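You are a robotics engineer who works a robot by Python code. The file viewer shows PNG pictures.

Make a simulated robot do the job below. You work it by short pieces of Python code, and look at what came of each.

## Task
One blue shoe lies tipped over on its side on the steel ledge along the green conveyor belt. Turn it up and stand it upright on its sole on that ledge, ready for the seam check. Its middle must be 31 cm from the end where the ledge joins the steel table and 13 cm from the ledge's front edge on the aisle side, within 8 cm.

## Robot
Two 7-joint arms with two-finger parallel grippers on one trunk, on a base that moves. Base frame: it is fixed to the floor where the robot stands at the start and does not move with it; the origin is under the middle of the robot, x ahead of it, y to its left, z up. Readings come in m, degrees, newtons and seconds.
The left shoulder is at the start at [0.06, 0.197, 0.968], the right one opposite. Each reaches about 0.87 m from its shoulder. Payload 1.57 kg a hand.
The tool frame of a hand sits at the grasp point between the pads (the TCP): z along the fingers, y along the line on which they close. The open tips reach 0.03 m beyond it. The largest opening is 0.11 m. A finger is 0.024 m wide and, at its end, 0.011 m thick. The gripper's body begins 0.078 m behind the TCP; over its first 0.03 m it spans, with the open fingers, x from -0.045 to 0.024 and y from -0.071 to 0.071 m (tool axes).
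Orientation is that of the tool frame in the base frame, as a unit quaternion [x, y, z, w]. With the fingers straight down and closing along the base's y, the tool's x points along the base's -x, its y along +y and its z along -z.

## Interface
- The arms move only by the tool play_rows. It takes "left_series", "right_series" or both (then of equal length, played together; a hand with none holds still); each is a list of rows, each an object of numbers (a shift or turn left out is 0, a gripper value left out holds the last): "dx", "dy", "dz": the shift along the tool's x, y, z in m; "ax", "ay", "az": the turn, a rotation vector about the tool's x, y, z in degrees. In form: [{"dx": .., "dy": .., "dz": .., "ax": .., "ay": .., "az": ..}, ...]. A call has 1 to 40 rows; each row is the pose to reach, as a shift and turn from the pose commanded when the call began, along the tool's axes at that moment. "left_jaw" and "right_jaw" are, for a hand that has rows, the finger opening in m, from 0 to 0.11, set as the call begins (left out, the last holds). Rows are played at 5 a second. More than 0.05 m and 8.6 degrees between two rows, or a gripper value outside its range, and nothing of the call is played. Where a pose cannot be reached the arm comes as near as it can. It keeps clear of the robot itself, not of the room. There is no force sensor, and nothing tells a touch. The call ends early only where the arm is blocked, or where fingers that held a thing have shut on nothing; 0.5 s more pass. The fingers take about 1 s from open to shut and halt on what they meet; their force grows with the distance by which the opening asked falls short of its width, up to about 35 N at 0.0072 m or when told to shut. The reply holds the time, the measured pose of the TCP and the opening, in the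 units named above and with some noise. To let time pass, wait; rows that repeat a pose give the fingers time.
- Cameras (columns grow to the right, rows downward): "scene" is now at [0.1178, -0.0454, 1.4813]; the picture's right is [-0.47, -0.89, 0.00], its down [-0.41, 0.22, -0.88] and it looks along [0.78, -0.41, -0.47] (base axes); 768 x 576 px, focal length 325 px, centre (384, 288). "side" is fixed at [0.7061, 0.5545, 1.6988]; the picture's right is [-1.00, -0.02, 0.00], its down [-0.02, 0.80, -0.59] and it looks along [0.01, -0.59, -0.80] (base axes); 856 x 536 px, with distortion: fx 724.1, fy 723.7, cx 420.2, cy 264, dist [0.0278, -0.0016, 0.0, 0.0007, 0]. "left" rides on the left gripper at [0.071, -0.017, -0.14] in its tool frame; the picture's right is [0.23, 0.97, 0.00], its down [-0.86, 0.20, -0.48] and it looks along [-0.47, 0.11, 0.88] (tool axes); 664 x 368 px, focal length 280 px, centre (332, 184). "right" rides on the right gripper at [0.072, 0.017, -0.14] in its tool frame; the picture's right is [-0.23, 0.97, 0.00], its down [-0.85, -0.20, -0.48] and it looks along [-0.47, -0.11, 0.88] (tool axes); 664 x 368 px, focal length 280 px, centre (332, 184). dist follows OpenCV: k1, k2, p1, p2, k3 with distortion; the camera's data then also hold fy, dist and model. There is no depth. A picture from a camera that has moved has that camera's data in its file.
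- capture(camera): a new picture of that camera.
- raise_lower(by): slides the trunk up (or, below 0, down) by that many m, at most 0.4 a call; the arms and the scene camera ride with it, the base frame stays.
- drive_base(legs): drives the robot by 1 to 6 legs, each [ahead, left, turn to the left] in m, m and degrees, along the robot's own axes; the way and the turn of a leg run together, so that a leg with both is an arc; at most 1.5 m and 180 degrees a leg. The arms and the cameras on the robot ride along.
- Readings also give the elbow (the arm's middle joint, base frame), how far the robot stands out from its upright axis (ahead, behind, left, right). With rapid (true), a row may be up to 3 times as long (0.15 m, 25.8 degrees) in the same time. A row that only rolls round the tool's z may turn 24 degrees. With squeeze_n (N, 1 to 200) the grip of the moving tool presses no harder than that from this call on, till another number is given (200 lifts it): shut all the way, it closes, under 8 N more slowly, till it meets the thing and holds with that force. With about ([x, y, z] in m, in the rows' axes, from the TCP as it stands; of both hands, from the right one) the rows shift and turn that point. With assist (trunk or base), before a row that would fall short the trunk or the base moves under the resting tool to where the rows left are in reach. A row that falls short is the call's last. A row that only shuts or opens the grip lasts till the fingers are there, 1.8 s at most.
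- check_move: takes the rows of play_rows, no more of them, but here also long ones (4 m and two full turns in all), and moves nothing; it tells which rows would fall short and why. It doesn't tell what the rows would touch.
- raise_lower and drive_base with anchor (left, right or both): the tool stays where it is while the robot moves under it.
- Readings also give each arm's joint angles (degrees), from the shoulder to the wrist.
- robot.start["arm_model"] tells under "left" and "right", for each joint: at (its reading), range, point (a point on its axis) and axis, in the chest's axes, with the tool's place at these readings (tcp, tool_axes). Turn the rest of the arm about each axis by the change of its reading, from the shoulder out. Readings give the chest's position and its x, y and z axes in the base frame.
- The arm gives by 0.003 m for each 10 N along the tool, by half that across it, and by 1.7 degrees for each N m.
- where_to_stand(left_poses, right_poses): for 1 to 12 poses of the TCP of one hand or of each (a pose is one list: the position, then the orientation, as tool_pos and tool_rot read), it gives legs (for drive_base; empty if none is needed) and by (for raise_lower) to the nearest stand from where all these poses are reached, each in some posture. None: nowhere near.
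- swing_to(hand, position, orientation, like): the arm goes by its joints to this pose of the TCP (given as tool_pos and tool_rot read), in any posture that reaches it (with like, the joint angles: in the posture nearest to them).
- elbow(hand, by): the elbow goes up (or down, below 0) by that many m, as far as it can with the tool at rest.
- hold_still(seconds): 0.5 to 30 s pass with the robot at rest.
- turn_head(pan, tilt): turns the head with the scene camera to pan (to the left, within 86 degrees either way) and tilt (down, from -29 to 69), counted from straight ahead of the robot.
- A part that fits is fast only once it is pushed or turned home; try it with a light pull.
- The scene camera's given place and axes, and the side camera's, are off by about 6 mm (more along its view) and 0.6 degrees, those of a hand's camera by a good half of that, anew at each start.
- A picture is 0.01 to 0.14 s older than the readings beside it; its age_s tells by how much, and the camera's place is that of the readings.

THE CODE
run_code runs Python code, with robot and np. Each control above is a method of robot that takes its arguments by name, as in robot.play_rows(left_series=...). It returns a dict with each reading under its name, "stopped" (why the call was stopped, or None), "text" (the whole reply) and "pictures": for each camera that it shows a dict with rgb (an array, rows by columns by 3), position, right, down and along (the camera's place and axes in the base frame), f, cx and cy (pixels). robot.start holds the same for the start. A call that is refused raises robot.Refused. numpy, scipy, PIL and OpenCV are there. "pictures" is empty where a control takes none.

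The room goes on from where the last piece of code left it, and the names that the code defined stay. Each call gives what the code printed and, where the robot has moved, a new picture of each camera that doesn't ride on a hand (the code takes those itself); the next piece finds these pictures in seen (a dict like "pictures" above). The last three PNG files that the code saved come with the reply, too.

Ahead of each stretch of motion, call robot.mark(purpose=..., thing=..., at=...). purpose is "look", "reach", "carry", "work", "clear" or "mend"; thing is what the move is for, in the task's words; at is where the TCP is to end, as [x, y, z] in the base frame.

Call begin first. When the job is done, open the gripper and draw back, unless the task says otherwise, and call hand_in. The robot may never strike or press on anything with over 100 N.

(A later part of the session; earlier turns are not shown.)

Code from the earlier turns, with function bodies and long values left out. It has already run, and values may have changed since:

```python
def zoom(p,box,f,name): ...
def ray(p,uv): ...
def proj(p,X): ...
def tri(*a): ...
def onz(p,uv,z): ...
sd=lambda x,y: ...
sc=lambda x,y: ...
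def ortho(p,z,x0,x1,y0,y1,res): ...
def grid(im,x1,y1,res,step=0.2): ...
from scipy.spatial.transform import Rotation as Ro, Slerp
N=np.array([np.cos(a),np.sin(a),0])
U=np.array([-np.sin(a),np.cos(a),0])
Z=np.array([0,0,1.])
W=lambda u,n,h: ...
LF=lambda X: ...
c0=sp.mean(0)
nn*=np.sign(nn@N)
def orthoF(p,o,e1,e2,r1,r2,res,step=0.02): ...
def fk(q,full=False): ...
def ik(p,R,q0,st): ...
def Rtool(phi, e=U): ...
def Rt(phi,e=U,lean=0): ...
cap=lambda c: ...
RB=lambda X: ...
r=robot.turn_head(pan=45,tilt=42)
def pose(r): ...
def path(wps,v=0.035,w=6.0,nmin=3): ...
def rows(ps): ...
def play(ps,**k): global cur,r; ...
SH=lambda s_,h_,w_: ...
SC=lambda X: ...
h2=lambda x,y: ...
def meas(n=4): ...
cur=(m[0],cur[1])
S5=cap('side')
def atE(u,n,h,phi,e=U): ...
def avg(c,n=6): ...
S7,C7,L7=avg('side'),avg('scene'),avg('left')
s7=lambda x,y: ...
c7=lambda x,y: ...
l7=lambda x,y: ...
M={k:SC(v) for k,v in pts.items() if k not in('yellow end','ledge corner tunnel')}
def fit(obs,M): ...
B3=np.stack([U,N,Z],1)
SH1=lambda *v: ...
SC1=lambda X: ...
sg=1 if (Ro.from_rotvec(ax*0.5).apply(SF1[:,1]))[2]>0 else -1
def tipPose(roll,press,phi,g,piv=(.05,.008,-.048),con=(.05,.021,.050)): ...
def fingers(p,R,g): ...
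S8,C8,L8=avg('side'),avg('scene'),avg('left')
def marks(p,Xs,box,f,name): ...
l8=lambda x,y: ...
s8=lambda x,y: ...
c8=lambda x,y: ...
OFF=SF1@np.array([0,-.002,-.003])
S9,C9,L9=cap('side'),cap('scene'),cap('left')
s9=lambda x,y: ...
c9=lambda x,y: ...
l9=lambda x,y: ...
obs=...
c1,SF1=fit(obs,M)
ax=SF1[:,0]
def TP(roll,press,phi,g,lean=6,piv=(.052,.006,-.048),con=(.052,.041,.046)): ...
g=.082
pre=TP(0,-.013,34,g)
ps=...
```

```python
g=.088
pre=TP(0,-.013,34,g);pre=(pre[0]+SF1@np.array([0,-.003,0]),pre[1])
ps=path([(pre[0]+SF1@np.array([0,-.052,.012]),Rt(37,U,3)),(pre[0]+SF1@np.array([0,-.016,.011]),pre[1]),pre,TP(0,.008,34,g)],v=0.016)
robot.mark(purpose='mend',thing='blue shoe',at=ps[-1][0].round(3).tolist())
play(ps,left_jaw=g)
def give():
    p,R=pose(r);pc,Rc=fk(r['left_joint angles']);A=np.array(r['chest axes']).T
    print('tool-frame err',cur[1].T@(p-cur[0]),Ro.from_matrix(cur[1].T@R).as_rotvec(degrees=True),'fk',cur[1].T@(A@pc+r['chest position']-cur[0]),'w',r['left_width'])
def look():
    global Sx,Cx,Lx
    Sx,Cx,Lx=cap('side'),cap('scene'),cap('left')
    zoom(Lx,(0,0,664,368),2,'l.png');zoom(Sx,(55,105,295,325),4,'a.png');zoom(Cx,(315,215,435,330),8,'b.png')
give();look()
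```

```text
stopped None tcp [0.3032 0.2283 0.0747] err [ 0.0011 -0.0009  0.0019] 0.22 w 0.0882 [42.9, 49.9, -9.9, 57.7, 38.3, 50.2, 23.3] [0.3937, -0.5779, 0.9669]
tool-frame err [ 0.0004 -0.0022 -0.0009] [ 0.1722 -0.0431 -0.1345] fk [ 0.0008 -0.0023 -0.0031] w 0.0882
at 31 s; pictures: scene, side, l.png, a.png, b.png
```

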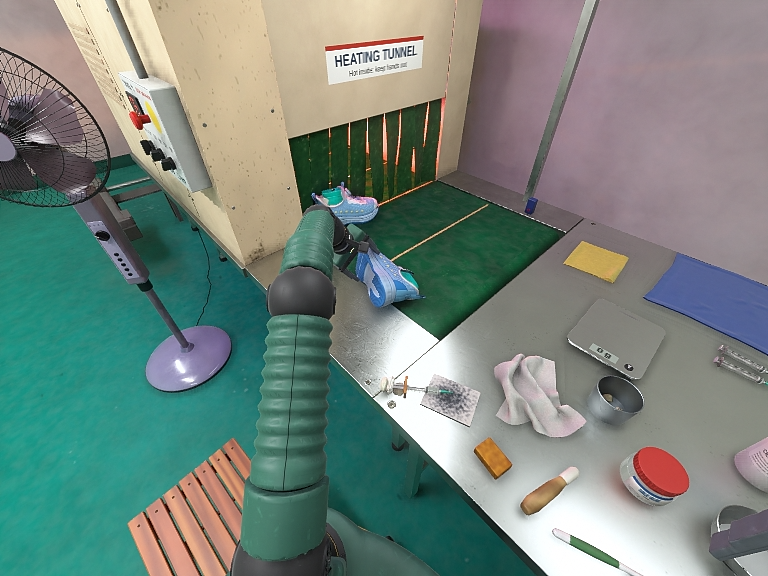

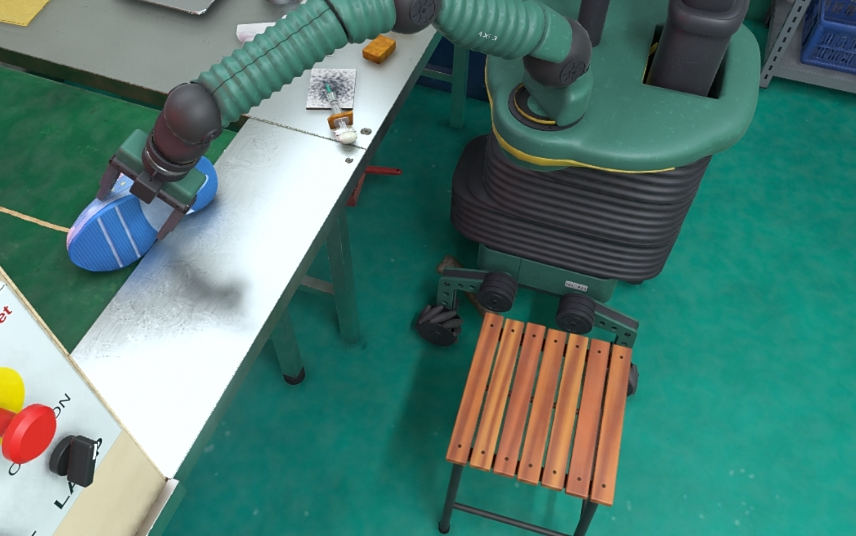

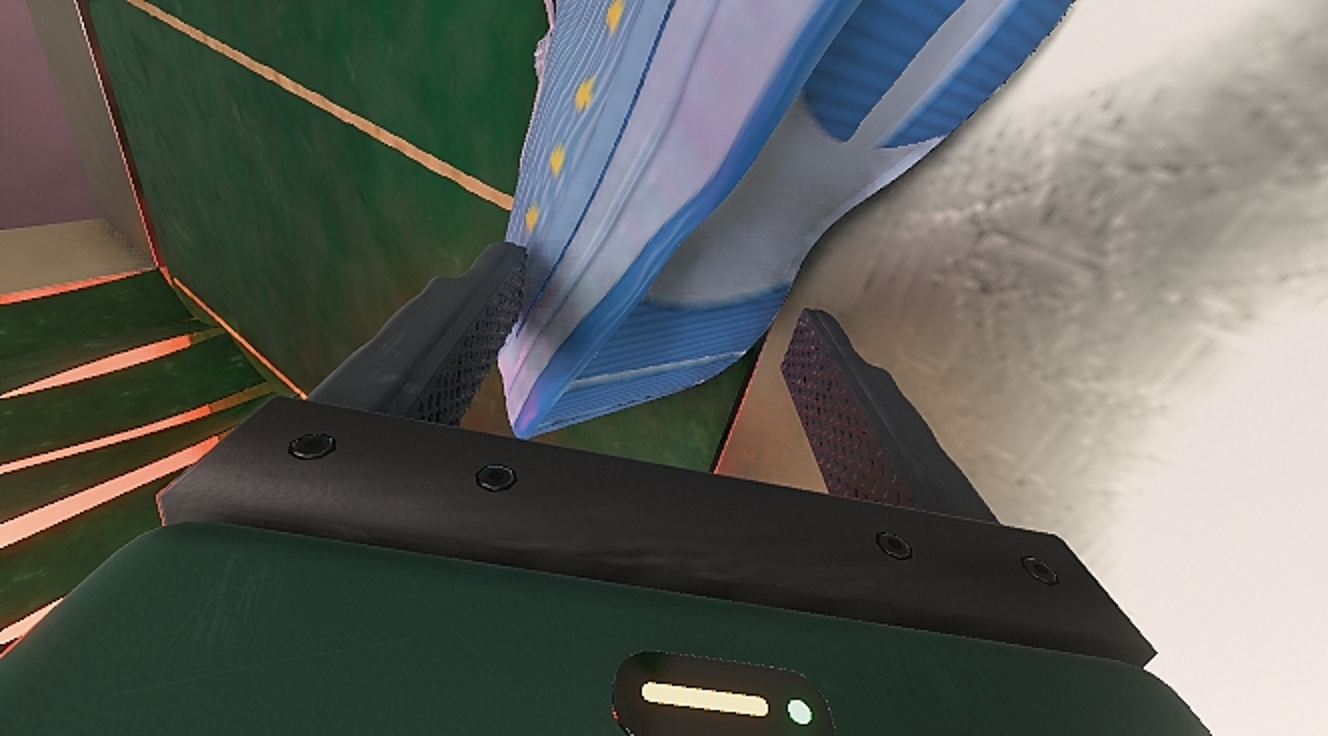

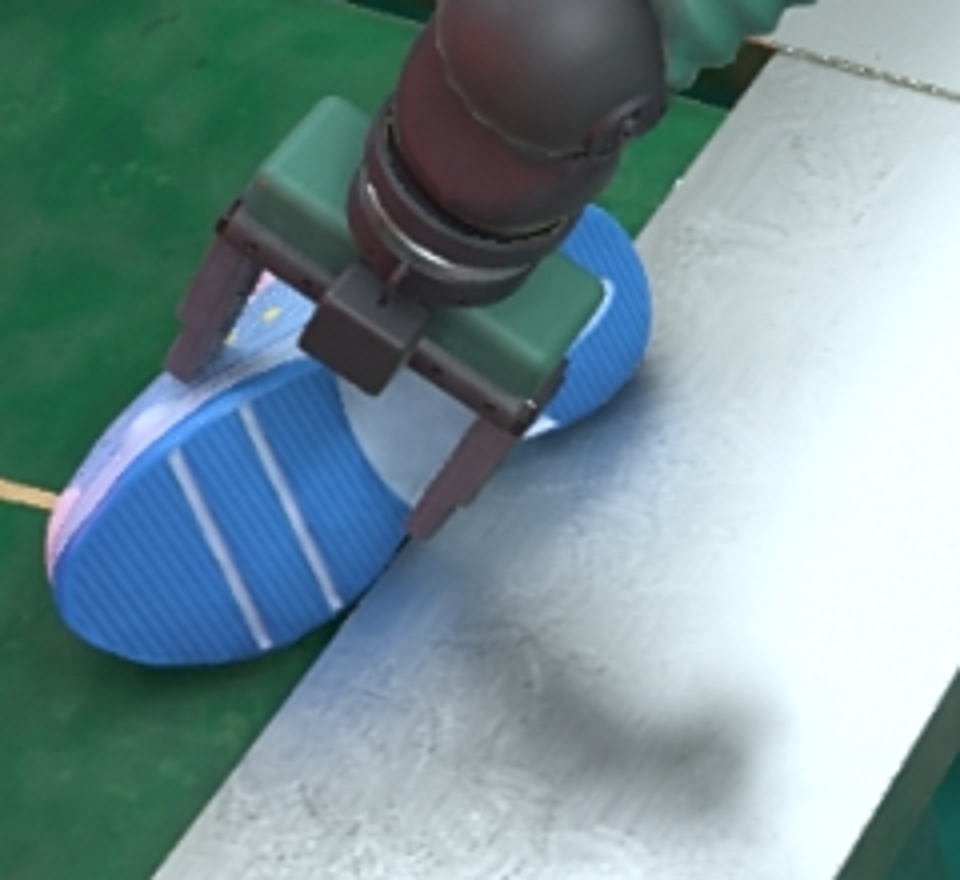

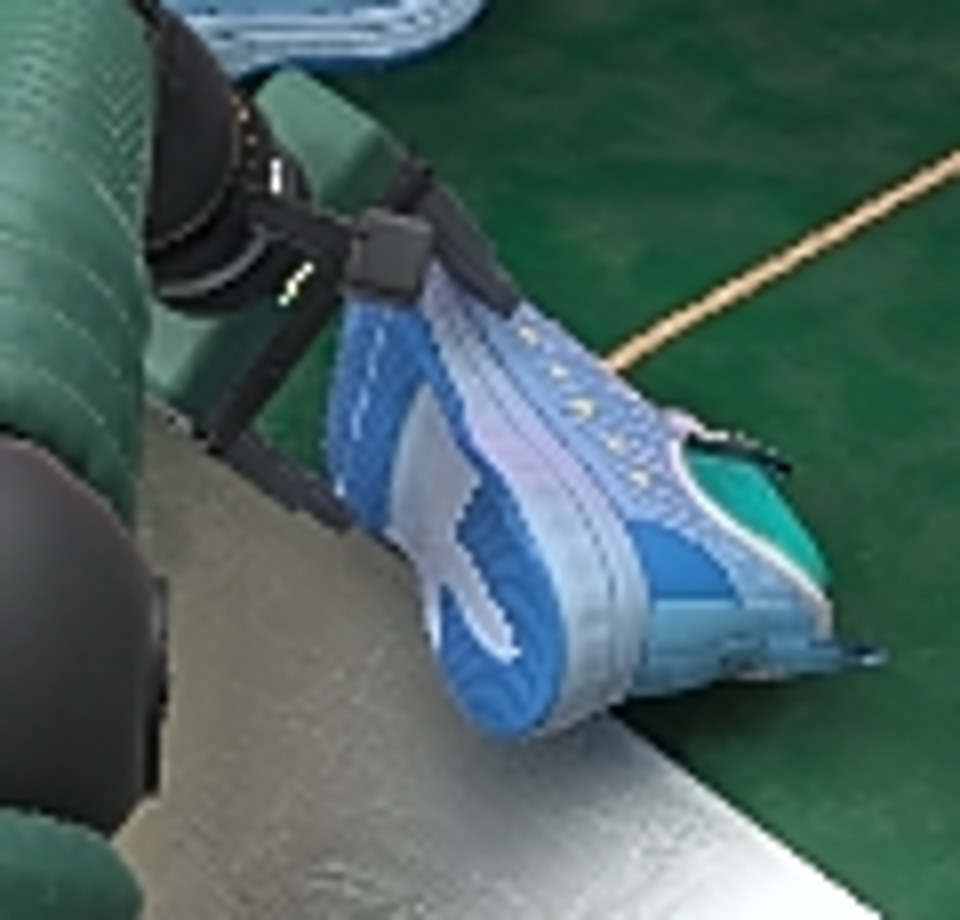

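```python
ps=[TP(0,.012,34,g),TP(1,.015,34,g),TP(3,.016,34,g),TP(6,.016,34,g),TP(9,.016,34,g),TP(12,.016,34,g)]
print([LF(fingers(*x,g))[:,2].min().round(3) for x in ps])
robot.mark(purpose='work',thing='blue shoe',at=ps[-1][0].round(3).tolist())
play(ps);give();look()
```

```text
[np.float64(0.013), np.float64(0.011), np.float64(0.011), np.float64(0.013), np.float64(0.015), np.float64(0.016)]
stopped None tcp [0.3076 0.2104 0.0817] err [ 0.0015 -0.0041  0.0088] 1.49 w 0.0896 [45.4, 47.9, -8.4, 61.0, 39.7, 49.3, 19.3] [0.3936, -0.5793, 0.9679]
tool-frame err [ 0.0027 -0.0072 -0.0061] [ 1.3884 -0.0141  0.5464] fk [ 0.0024 -0.0094 -0.0068] w 0.0896
at 33 s; pictures: scene, side, l.png, a.png, b.png
```

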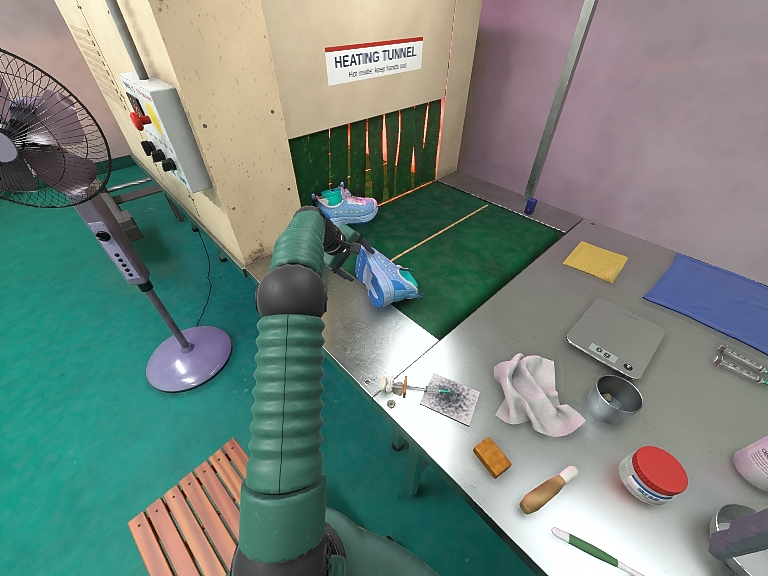

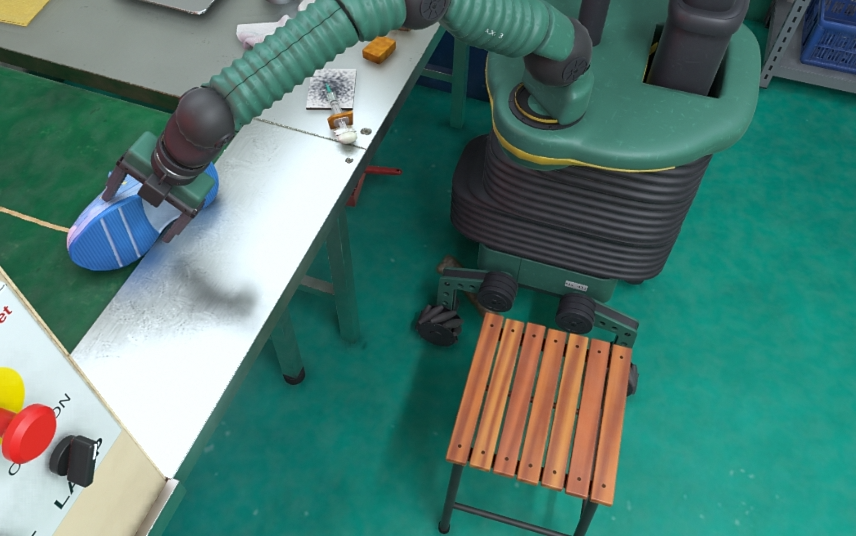

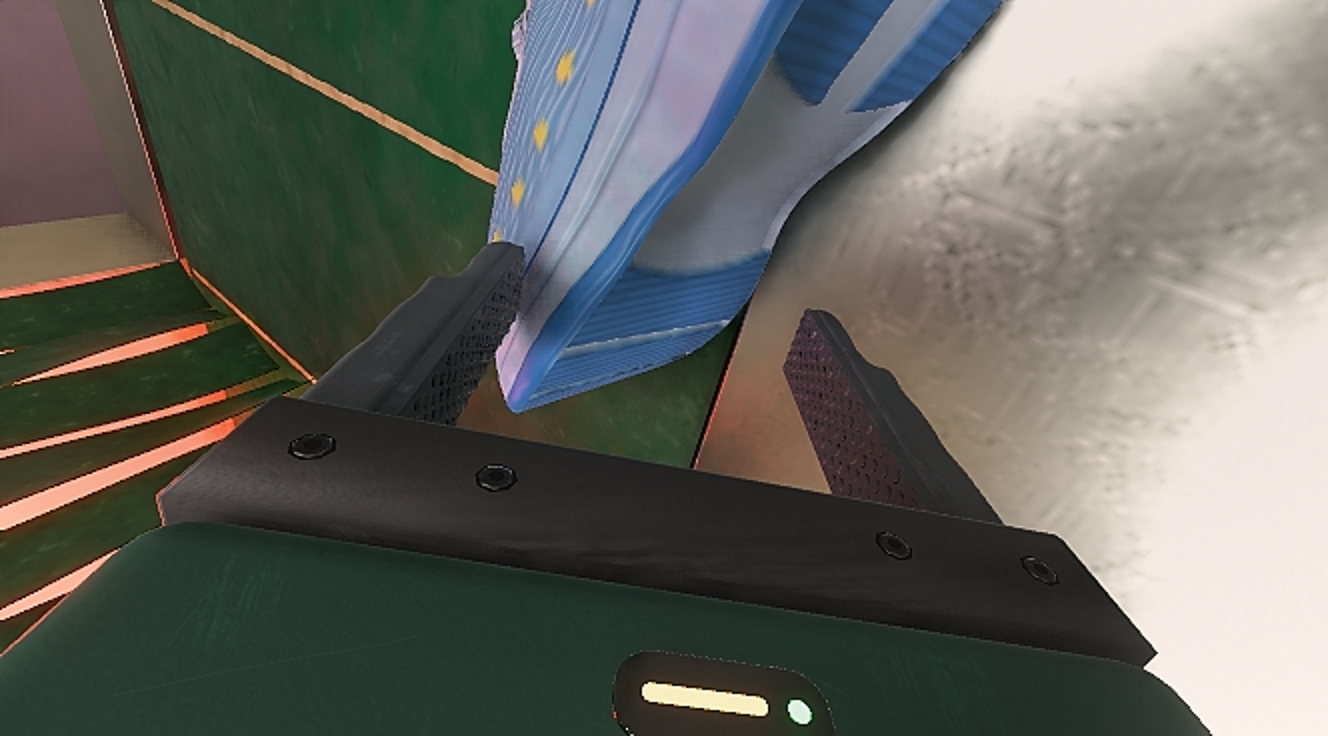

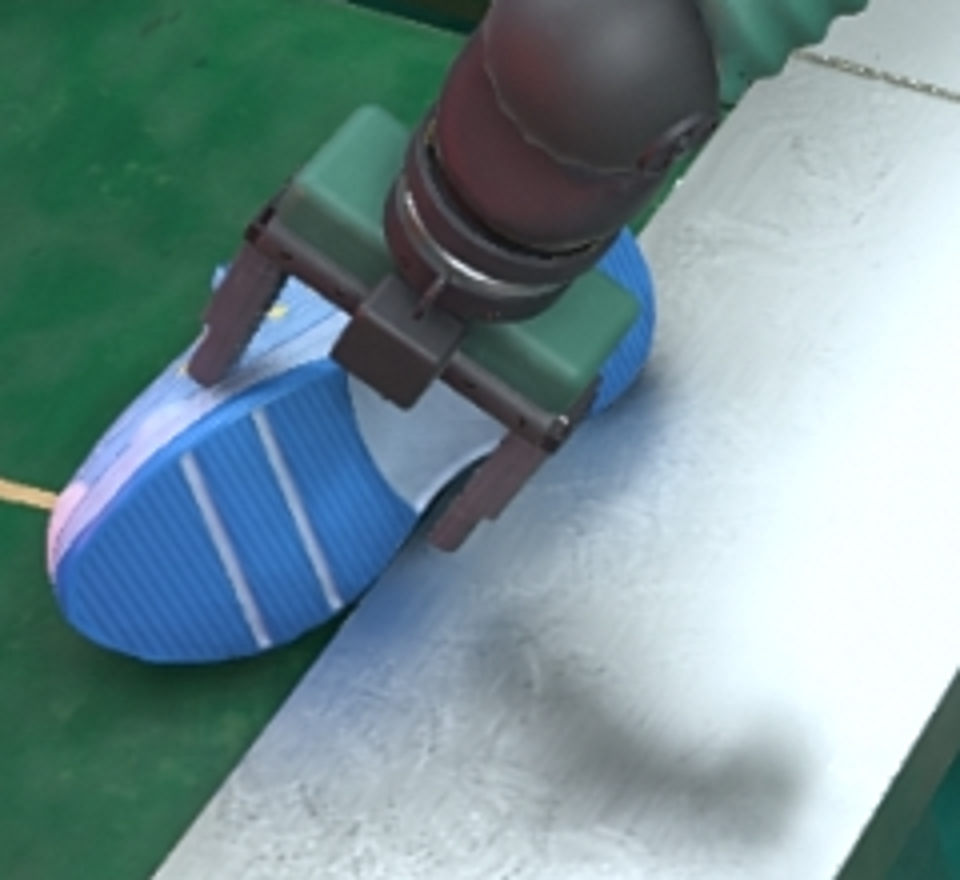

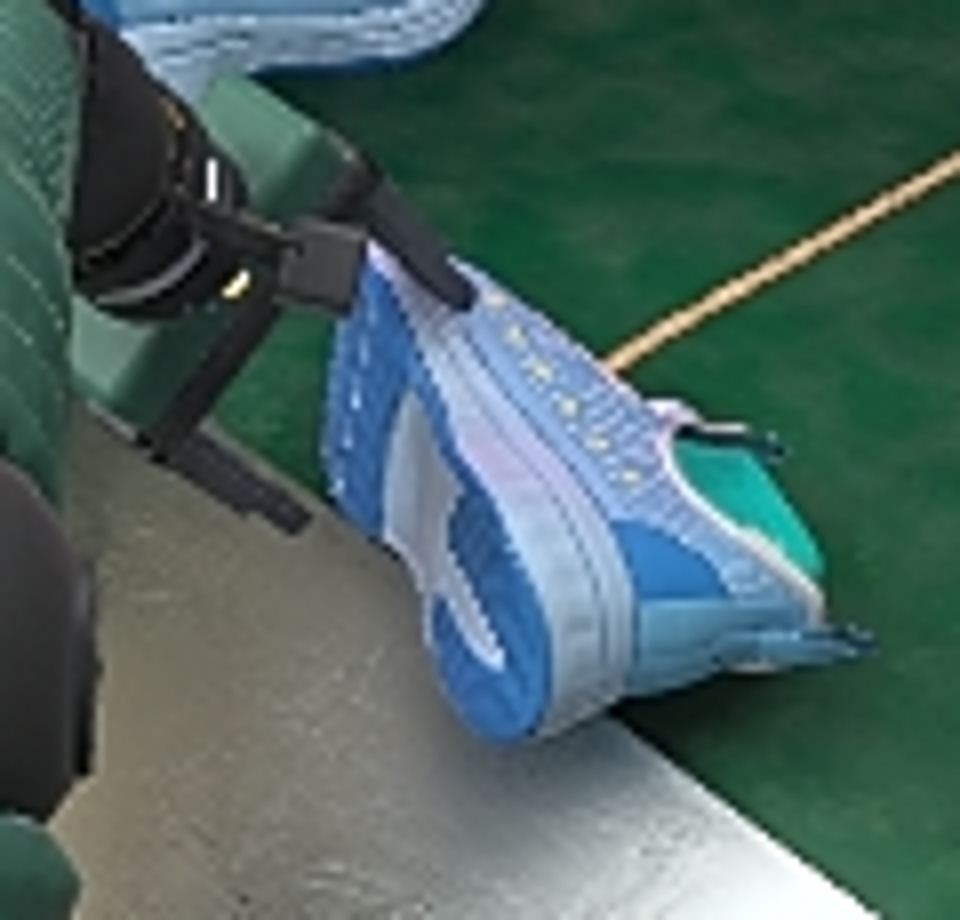

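```python
ps=[TP(14,.019,34,g),TP(17,.020,34,g),TP(20,.020,34,g)]
robot.mark(purpose='work',thing='blue shoe',at=ps[-1][0].round(3).tolist())
play(ps);give();look()
```

```text
stopped None tcp [0.311  0.2019 0.0853] err [ 0.0037 -0.0057  0.0126] 2.33 w 0.0897 [46.9, 46.8, -7.7, 62.9, 40.6, 48.8, 17.0] [0.3916, -0.5808, 0.9663]
tool-frame err [ 0.0034 -0.0115 -0.0078] [ 2.202  -0.2595  0.7049] fk [ 0.004  -0.0104 -0.0089] w 0.0897
at 34 s; pictures: scene, side, l.png, a.png, b.png
```

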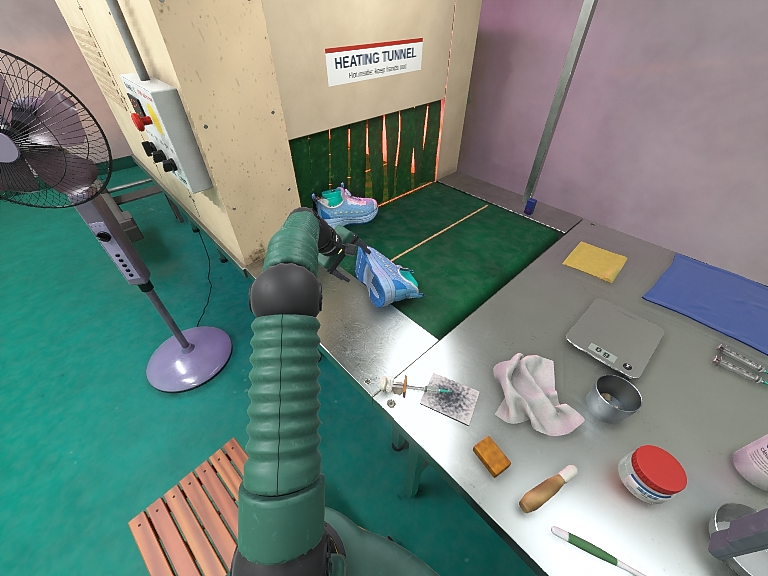

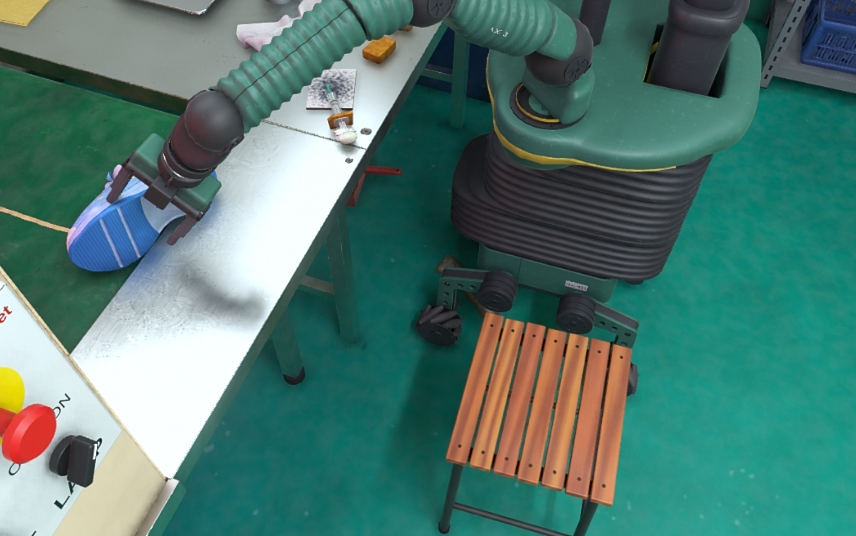

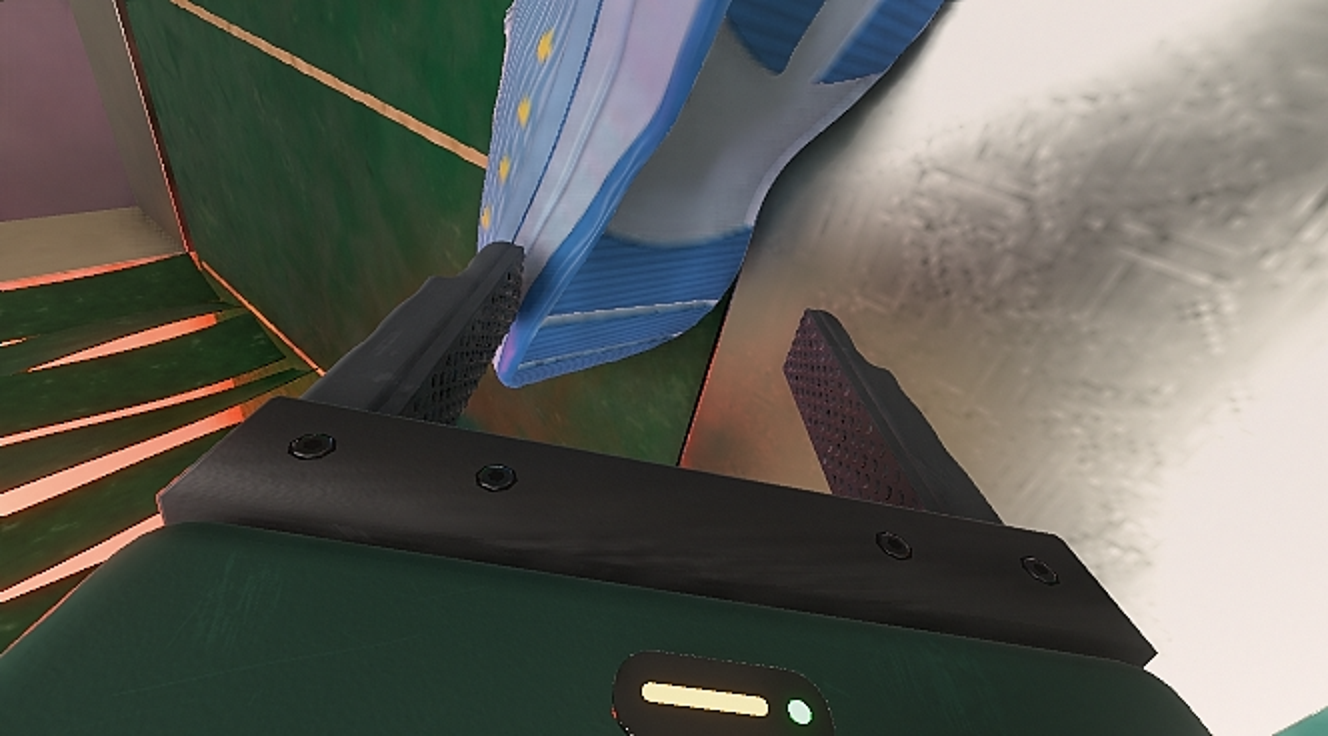

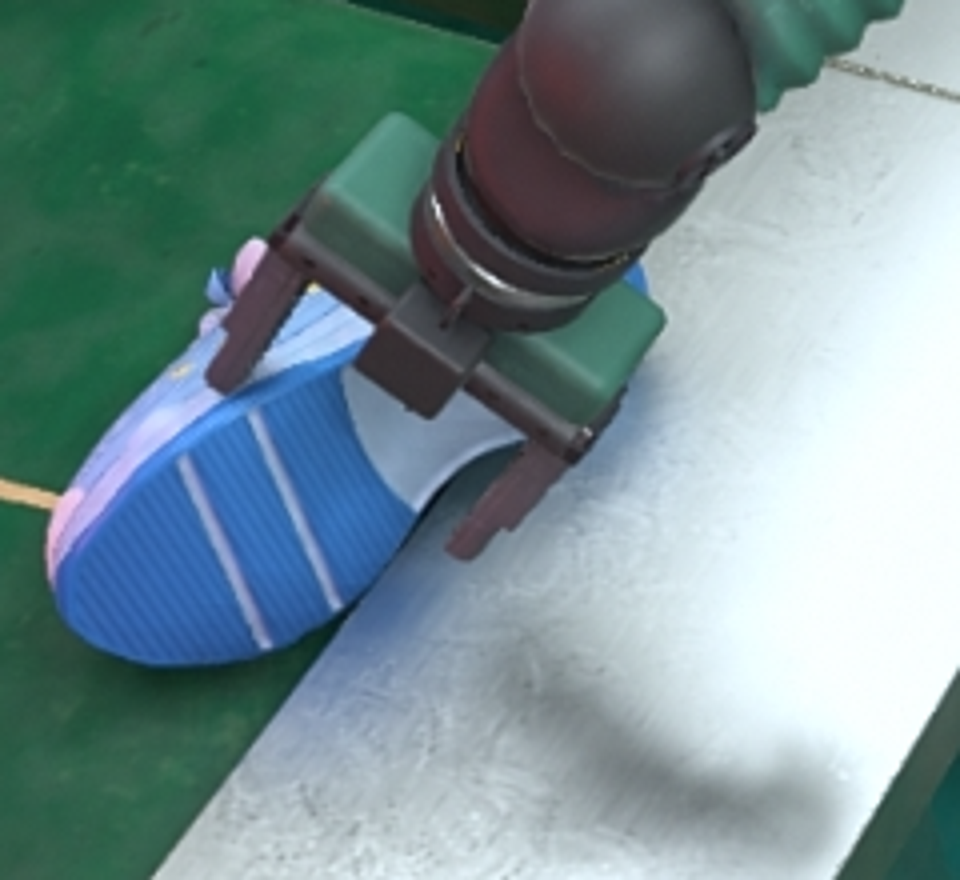

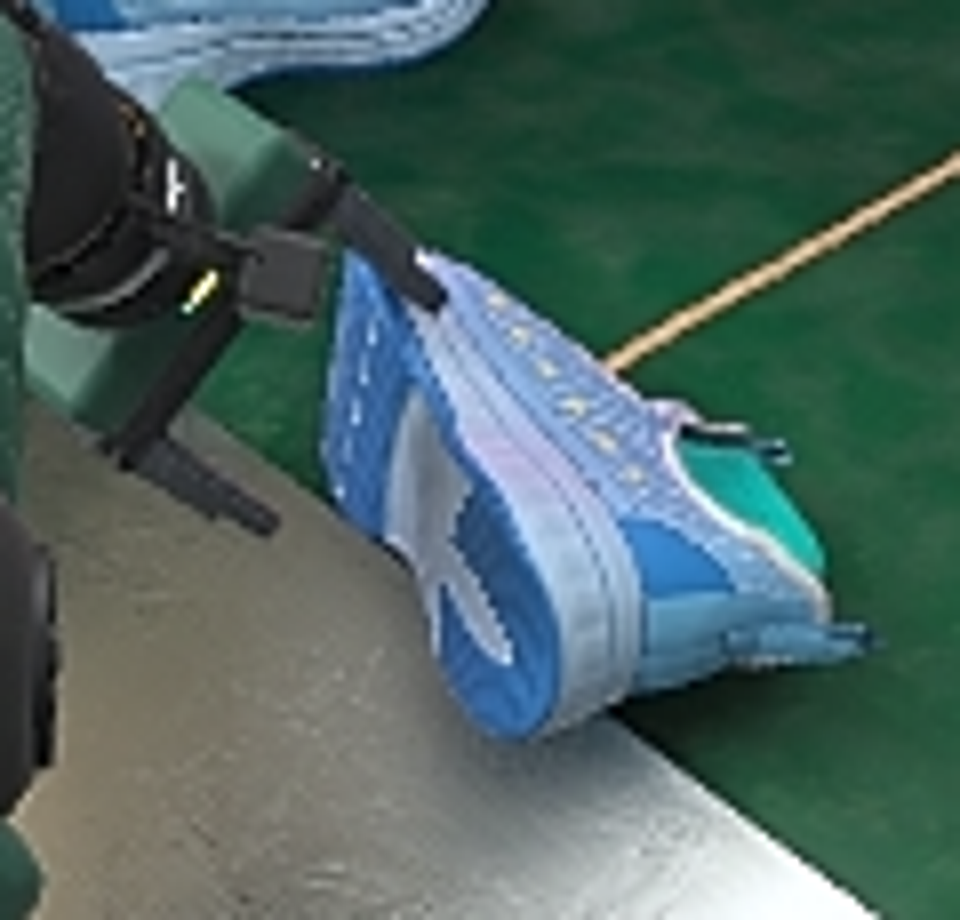

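```python
def onplane(p,uv,o,n):
    a,d=ray(p,uv);return a+d*((o-a)@n)/(d@n)
print('first grasp tip',[SC(onplane(S5,(130+x/3-.5,30+y/3-.5),c0-0.006*nn,nn)) for x,y in[(472,626),(502,598)]])
print('trunk',[LF(onz(S7,u,z)) for u in[(486,68),(492,135),(500,22)] for z in(.8,.87)])
print('trunk scene',[LF(onz(C7,u,z)) for u in[(400,543),(450,573)] for z in(.8,.87)])
print('bellows',[LF(onz(S7,(451,200),z)) for z in(.3,.5)],'wheel',LF(onz(S7,(417,325),.05)),LF(onz(S7,(438,346),.02)),'leg',LF(onz(S7,(360,342),0)))
def Rgrip(SFx,lam=25,rho=-9): return (-SFx)@Ro.from_euler('y',-lam,degrees=True).as_matrix()@Ro.from_euler('z',rho,degrees=True).as_matrix()
def graspPose(gam=6,sc_=.052,wt=-.030):
    R=Rgrip(SF1);wd=.088
    p=SH1(sc_,.087,-.003)-R@np.array([.012,-wd/2,0])
    p=p+R[:,2]*((wt-SC1(p+R@np.array([.012,wd/2,.03]))[2])/(R[:,2]@SF1[:,2]))
    tip=p+R@np.array([.012,wd/2,.03]);Q=Ro.from_rotvec(sg*SF1[:,0]*np.radians(gam)).as_matrix()
    return (tip+Q@(p-tip),Q@R),(p,R)
G2,G2a=graspPose()
print(SC1(G2[0]));print(SC1(fingers(*G2a,.088)));print(SC1(fingers(*G2,.11)));print(LF(fingers(*G2,.11)))
for fw in(.05,.07):
    b=np.array([.394,-.5775,0])+fw*N+.015*U;st=(b[0],b[1],-17.3,.967);q=np.array(r['left_joint angles'])
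    for d in(.1,.05,0):
        q,e=ik(G2[0]-d*G2[1][:,2],G2[1],q,st);print(fw,q.round(0),round(e,3))
```

```text
first grasp tip [array([ 0.0683, -0.006 , -0.0018]), array([ 0.0434, -0.006 , -0.0066])]
trunk [array([-0.2891, -0.1278, -0.007 ]), array([-0.2027, -0.1492,  0.063 ]), array([-0.1162, -0.1927, -0.007 ]), array([-0.0433, -0.2091,  0.063 ]), array([-0.4381, -0.1112, -0.007 ]), array([-0.3401, -0.134 ,  0.063 ])]
trunk scene [array([-0.2198, -0.1404, -0.007 ]), array([-0.2267, -0.1507,  0.063 ]), array([-0.2981, -0.1107, -0.007 ]), array([-0.2967, -0.1242,  0.063 ])]
bellows [array([-0.3711, -0.0467, -0.507 ]), array([-0.2008, -0.0977, -0.307 ])] wheel [-0.1322 -0.0416 -0.757 ] [-0.1077 -0.1103 -0.787 ] leg [-0.0572  0.095  -0.807 ]
[0.0537 0.0378 0.0093]
[[ 0.0834  0.0832 -0.0142]
 [ 0.0619  0.087  -0.0242]
 [ 0.0709 -0.0037 -0.02  ]
 [ 0.0494  0.0001 -0.03  ]
 [ 0.0693 -0.0145 -0.0207]
 [ 0.0478 -0.0108 -0.0307]]
[[ 0.0849  0.0919 -0.0037]
 [ 0.0634  0.0966 -0.0133]
 [ 0.0693 -0.0154 -0.0223]
 [ 0.0478 -0.0106 -0.0319]
 [ 0.0678 -0.0262 -0.0241]
 [ 0.0463 -0.0214 -0.0337]]
[[0.3176 0.3339 0.0205]
 [0.2959 0.3286 0.0116]
 [0.3419 0.2266 0.0243]
 [0.3202 0.2214 0.0154]
 [0.3443 0.2159 0.0246]
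 [0.3226 0.2107 0.0158]]
0.05 [ 23.  57. -31.  32.  11.  78.  37.] 0.006
0.05 [ 24.  60. -30.  34.  12.  73.  37.] 0.0
0.05 [ 26.  66. -30.  32.  12.  69.  37.] 0.0
0.07 [ 21.  50. -30.  45.   9.  72.  36.] 0.002
0.07 [ 22.  54. -30.  47.  10.  67.  35.] 0.0
0.07 [ 25.  59. -29.  45.  11.  63.  35.] 0.0
at 34 s; pictures: none, as the robot has not moved
```

```python
G2,G2a=graspPose(wt=-.037)
shift=.063*N+.012*U
pre=(G2[0]-.105*G2[1][:,2]-shift,G2[1])
ps=path([(cur[0]+.04*Z+.006*N,Rt(30,U,8)),pre],v=.02,w=5)
for p,R in ps:
    f=fingers(p,R,.11);print(SC1(f[1]),SC1(f[3]))
ck=robot.check_move(left_series=rows(ps))['text'];print(ck)
ok=all(SC1(fingers(p,R,.11)[1])[2]>.06 and SC1(fingers(p,R,.11)[3])[1]<-.01 for p,R in ps[2:])
if ok and 'every row' in ck:
    robot.mark(purpose='mend',thing='blue shoe',at=G2[0].round(3).tolist())
    play(ps,left_jaw=.11)
    d=Ro.from_euler('z',17.4,degrees=True).apply(shift)
    r=robot.drive_base(legs=[[float(d[0]),float(d[1]),0]]);print(r['text']);cur=pose(r)
    look()
```

```text
[0.0449 0.0163 0.0476] [ 0.0163 -0.0561 -0.0301]
[0.0454 0.0157 0.0612] [ 0.0162 -0.0583 -0.0148]
[0.0453 0.0153 0.072 ] [ 0.0154 -0.0604 -0.0019]
[0.043  0.0163 0.0738] [ 0.0145 -0.0644  0.0047]
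[0.0391 0.0181 0.0744] [ 0.0126 -0.068   0.0113]
[0.0338 0.0205 0.0742] [ 0.0093 -0.0708  0.0179]
[0.0272 0.0233 0.0731] [ 0.0047 -0.0726  0.0241]
[0.0195 0.0261 0.0714] [-0.0012 -0.0736  0.0296]
[0.0112 0.0286 0.069 ] [-0.0079 -0.074   0.0343]
[0.0027 0.0308 0.0663] [-0.0148 -0.074   0.0381]
[-0.005   0.0325  0.0637] [-0.0214 -0.0739  0.0409]
[-0.0112  0.0335  0.0615] [-0.0268 -0.0737  0.0429]
every row is in reach
stopped None tcp [0.2598 0.2086 0.1391] err [ 0.0007 -0.0009  0.0029] 0.25 w 0.1095 [22.6, 52.4, -28.7, 39.9, 8.0, 74.6, 36.5] [0.3929, -0.5751, 0.9674]
t: 38.1
left_tool_pos: [1.1657, -0.1831, 0.9442]
left_tool_rot: [-0.476, 0.859, 0.107, 0.155]
left_width: 0.1095
left_joint angles: [22.7, 52.3, -28.6, 39.9, 8.0, 74.6, 36.4]
left_elbow: [0.8376, -0.3731, 1.1317]
right_tool_pos: [0.7824, -0.8941, 1.0448]
right_tool_rot: [0.15, 0.989, 0.0, 0.0]
right_width: 0.11
right_joint angles: [0.6, -0.9, 0.5, 95.5, 0.0, 85.4, -0.1]
right_elbow: [0.4824, -0.8022, 1.2802]
trunk travel left (down, up): [-0.463, 0.527]
robot x, y, heading: [0.4531, -0.5888, -17.1]
stands out: [0.629, 0.326, 0.634, 0.306]
chest position: [0.4578, -0.5854, 0.9662]
chest axes: [[0.9549, -0.2969, -0.0016], [0.2969, 0.9549, -0.0012], [0.0018, 0.0007, 1.0]]
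head pan, tilt: [44.9, 41.9]
at 38 s; pictures: scene, side, l.png, a.png, b.png
```

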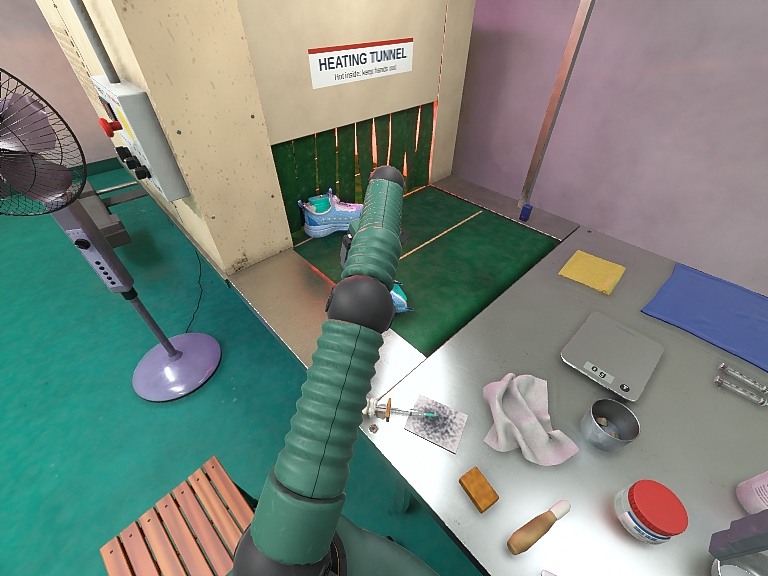

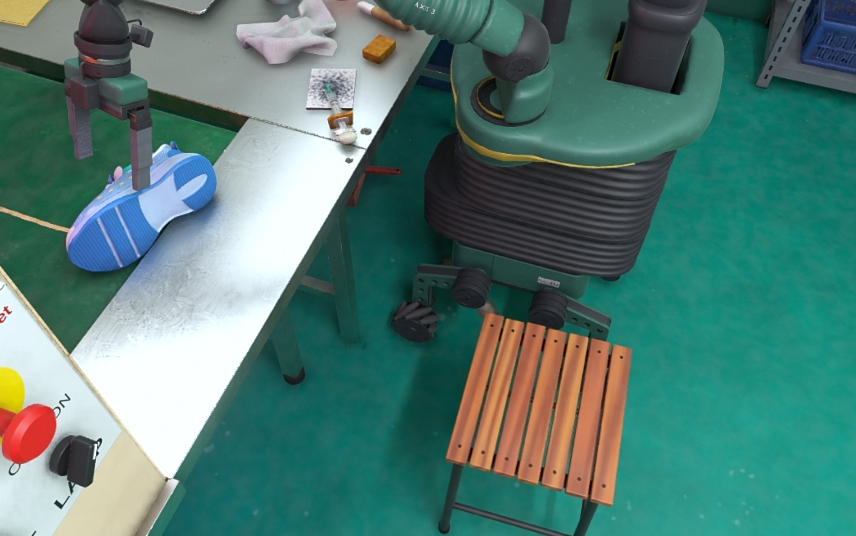

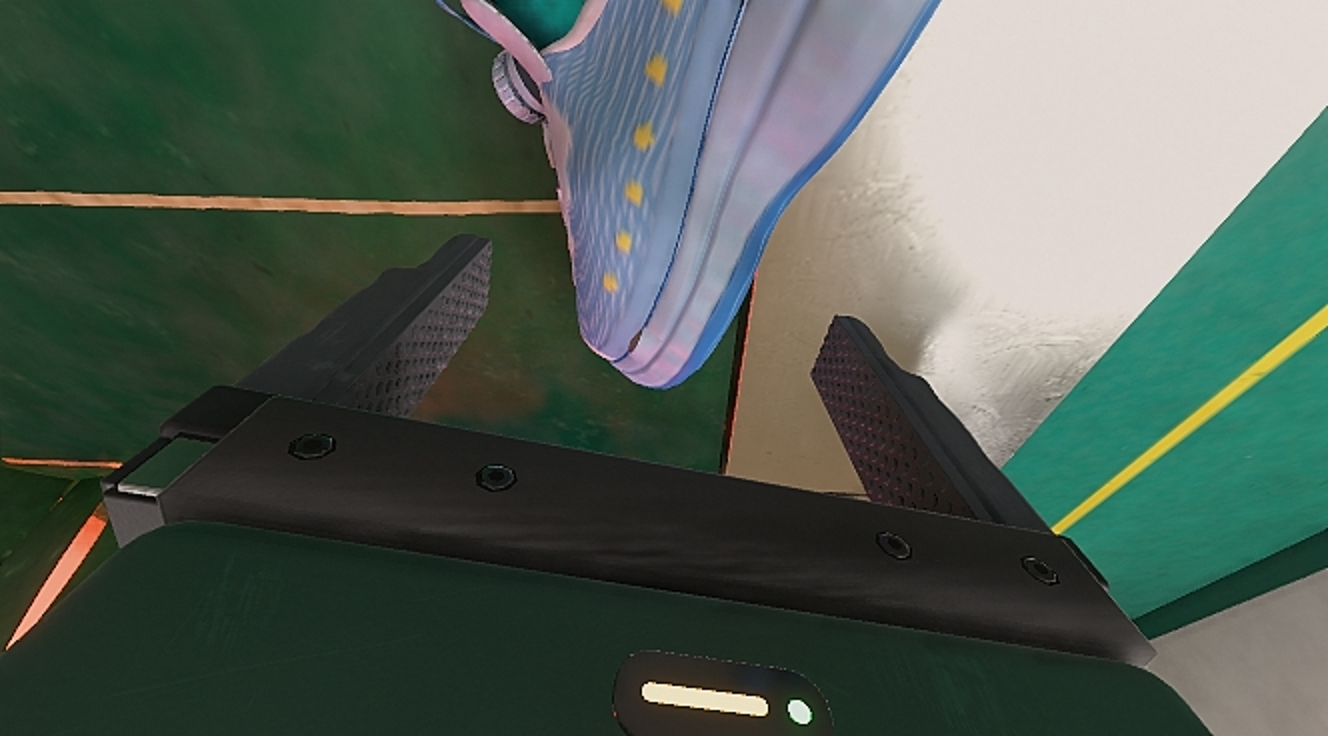

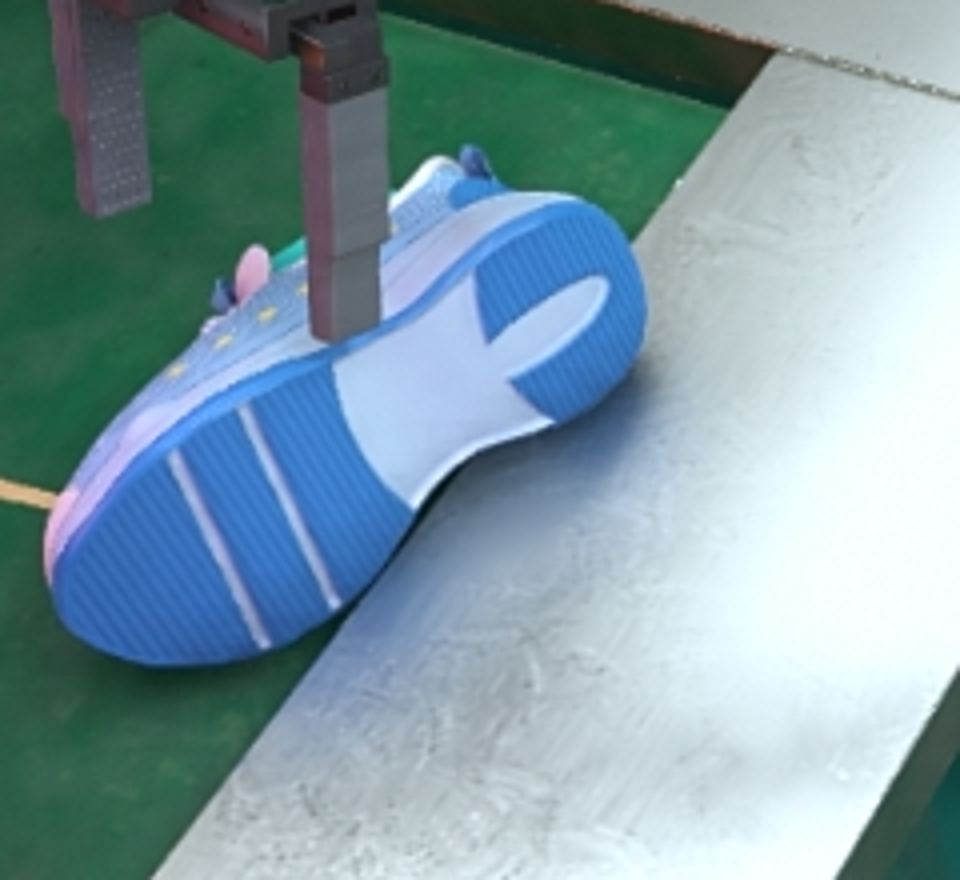

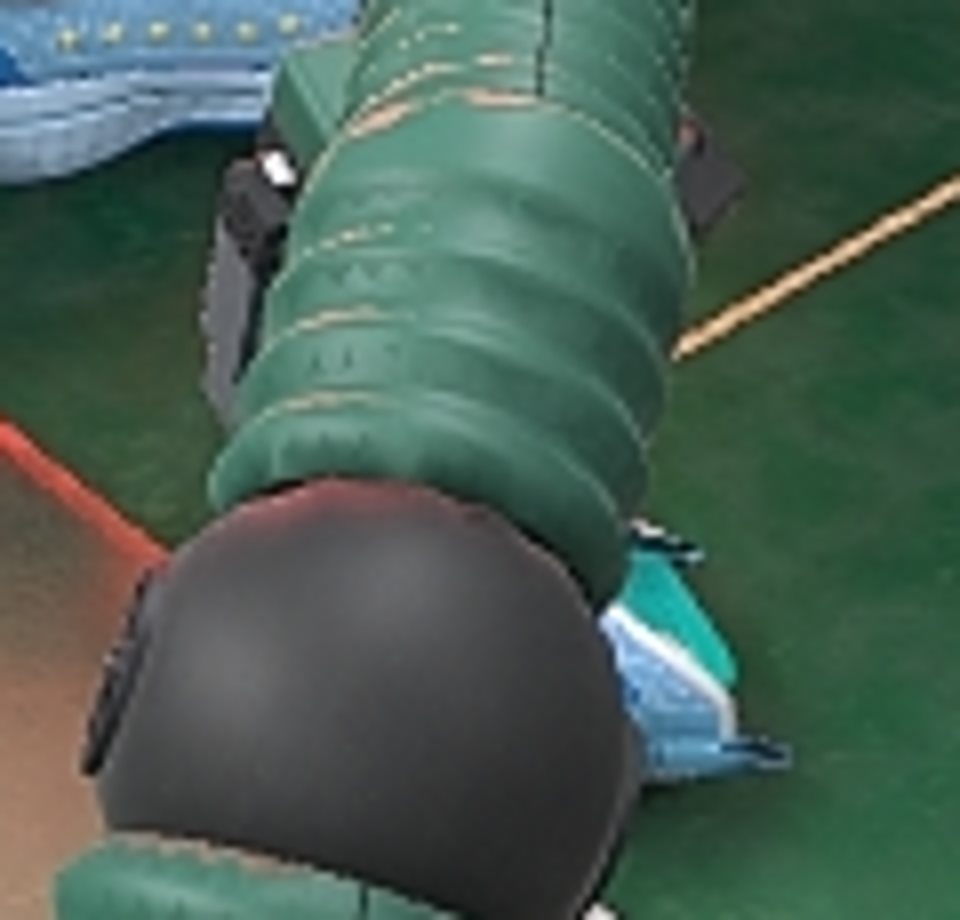

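```python
sx=lambda x,y:(Sx,(55+x/4-.5,105+y/4-.5));lx=lambda x,y:(Lx,h2(x,y))
for k,o in {'st1':[sx(176,370),lx(610,284)],'st2':[sx(223,341),lx(624,241)],'st3':[sx(266,314),lx(634,193)]}.items(): print(k,M[k],SC1(tri(*o)[0]),tri(*o)[1][0])
f=fingers(*cur,.1135)
for i,o in {0:[sx(97,218),lx(487,298)],1:[sx(150,202),lx(491,238)],5:[sx(381,322),lx(866,324)]}.items(): print(i,SC1(f[i]),SC1(tri(*o)[0]),tri(*o)[1][0])
print((proj(Sx,f)+.5-[55,105])*4)
dial=tri(lx(531,121),(Lx,h2(531,121)),sx(205,330))[0];print('dial',SC1(dial))
Xs=np.array([G2[0]+G2[1]@np.array([x,y,z]) for x in(-.012,.012) for y in(-.055,.055) for z in(.03,.015,0,-.02,-.05)])
marks(Lx,Xs,(200,0,480,220),4,'l.png')
print(SC1(cur[0]),SC1(G2[0]-.105*G2[1][:,2]))
```

```text
st1 [0.0551 0.0515 0.0433] [0.0555 0.0544 0.0436] 0.0020932293847037067
st2 [0.0344 0.0525 0.0408] [0.0349 0.0559 0.0408] 0.0022726895796206198
st3 [0.0152 0.0555 0.0378] [0.0156 0.0589 0.0377] 0.00194359442308861
0 [0.0454 0.0847 0.0854] [0.0395 0.0873 0.0902] 0.004050389298887204
1 [0.0239 0.0895 0.0759] [0.0203 0.0906 0.0828] 0.0029080155653548176
5 [ 0.0058 -0.0319  0.055 ] [ 0.0019 -0.0257  0.0637] 0.0018836272562739453
[[105.2317 244.6613]
 [161.0458 225.6632]
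 [322.335  361.7677]
 [376.2856 340.0173]
 [344.2004 373.5679]
 [397.9511 351.5325]]
dial [0.0259 0.1068 0.0132]
[0.0137 0.029  0.0982] [0.0126 0.0278 0.0969]
at 38 s; pictures: l.png
```

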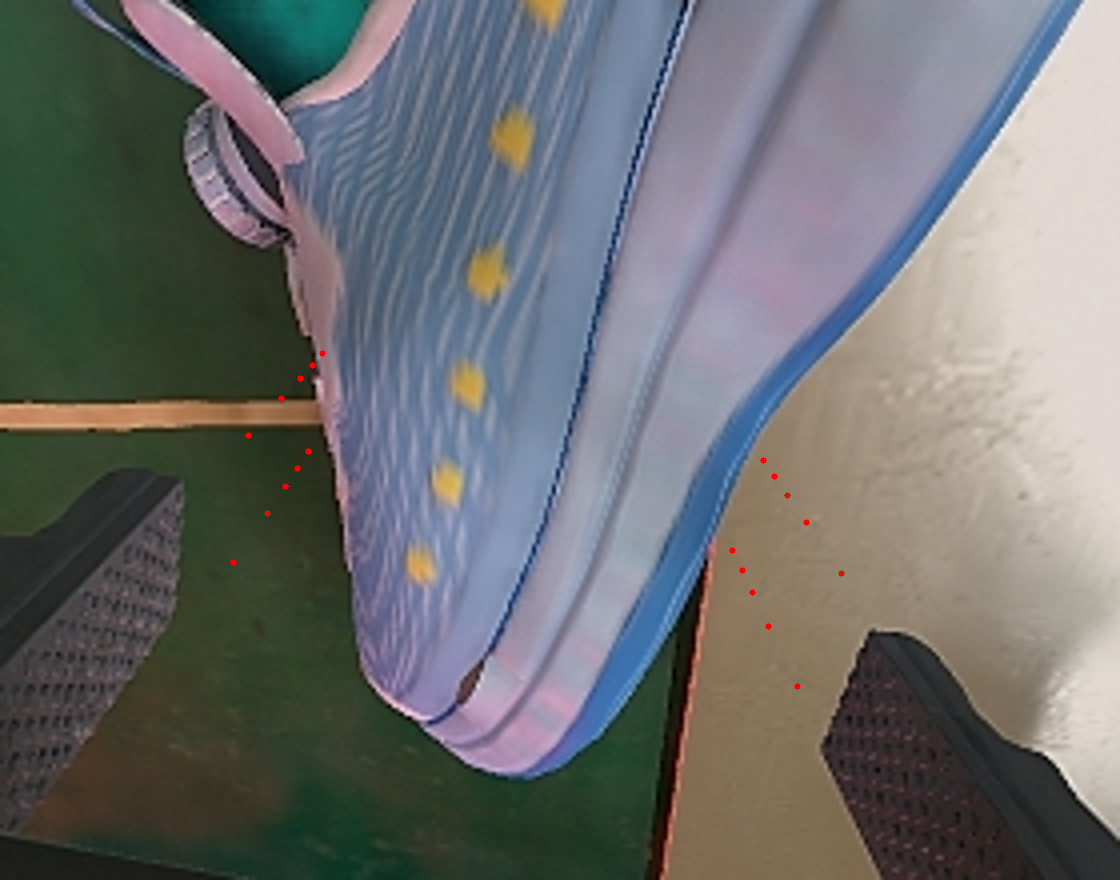

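```python
Gq=(G2[0]+SF1@np.array([.002,.003,0]),G2[1])
robot.mark(purpose='reach',thing='blue shoe',at=Gq[0].round(3).tolist())
play(path([Gq],v=.018));give();look()
print(LF(fingers(*pose(r),.11)))
```

```text
stopped None tcp [0.3101 0.2804 0.0375] err [ 0.0005 -0.0019 -0.0005] 0.23 w 0.1095 [26.6, 62.7, -26.8, 38.2, 9.5, 65.5, 36.3] [0.4583, -0.5854, 0.9662]
tool-frame err [ 0.0015 -0.0014 -0.0001] [-0.0744  0.1136 -0.1855] fk [-0.0001  0.0003 -0.0017] w 0.1095
[[0.32   0.338  0.0121]
 [0.2983 0.3329 0.0033]
 [0.3439 0.2307 0.0159]
 [0.3222 0.2256 0.0071]
 [0.3463 0.22   0.0163]
 [0.3245 0.2149 0.0075]]
at 40 s; pictures: scene, side, l.png, a.png, b.png
```

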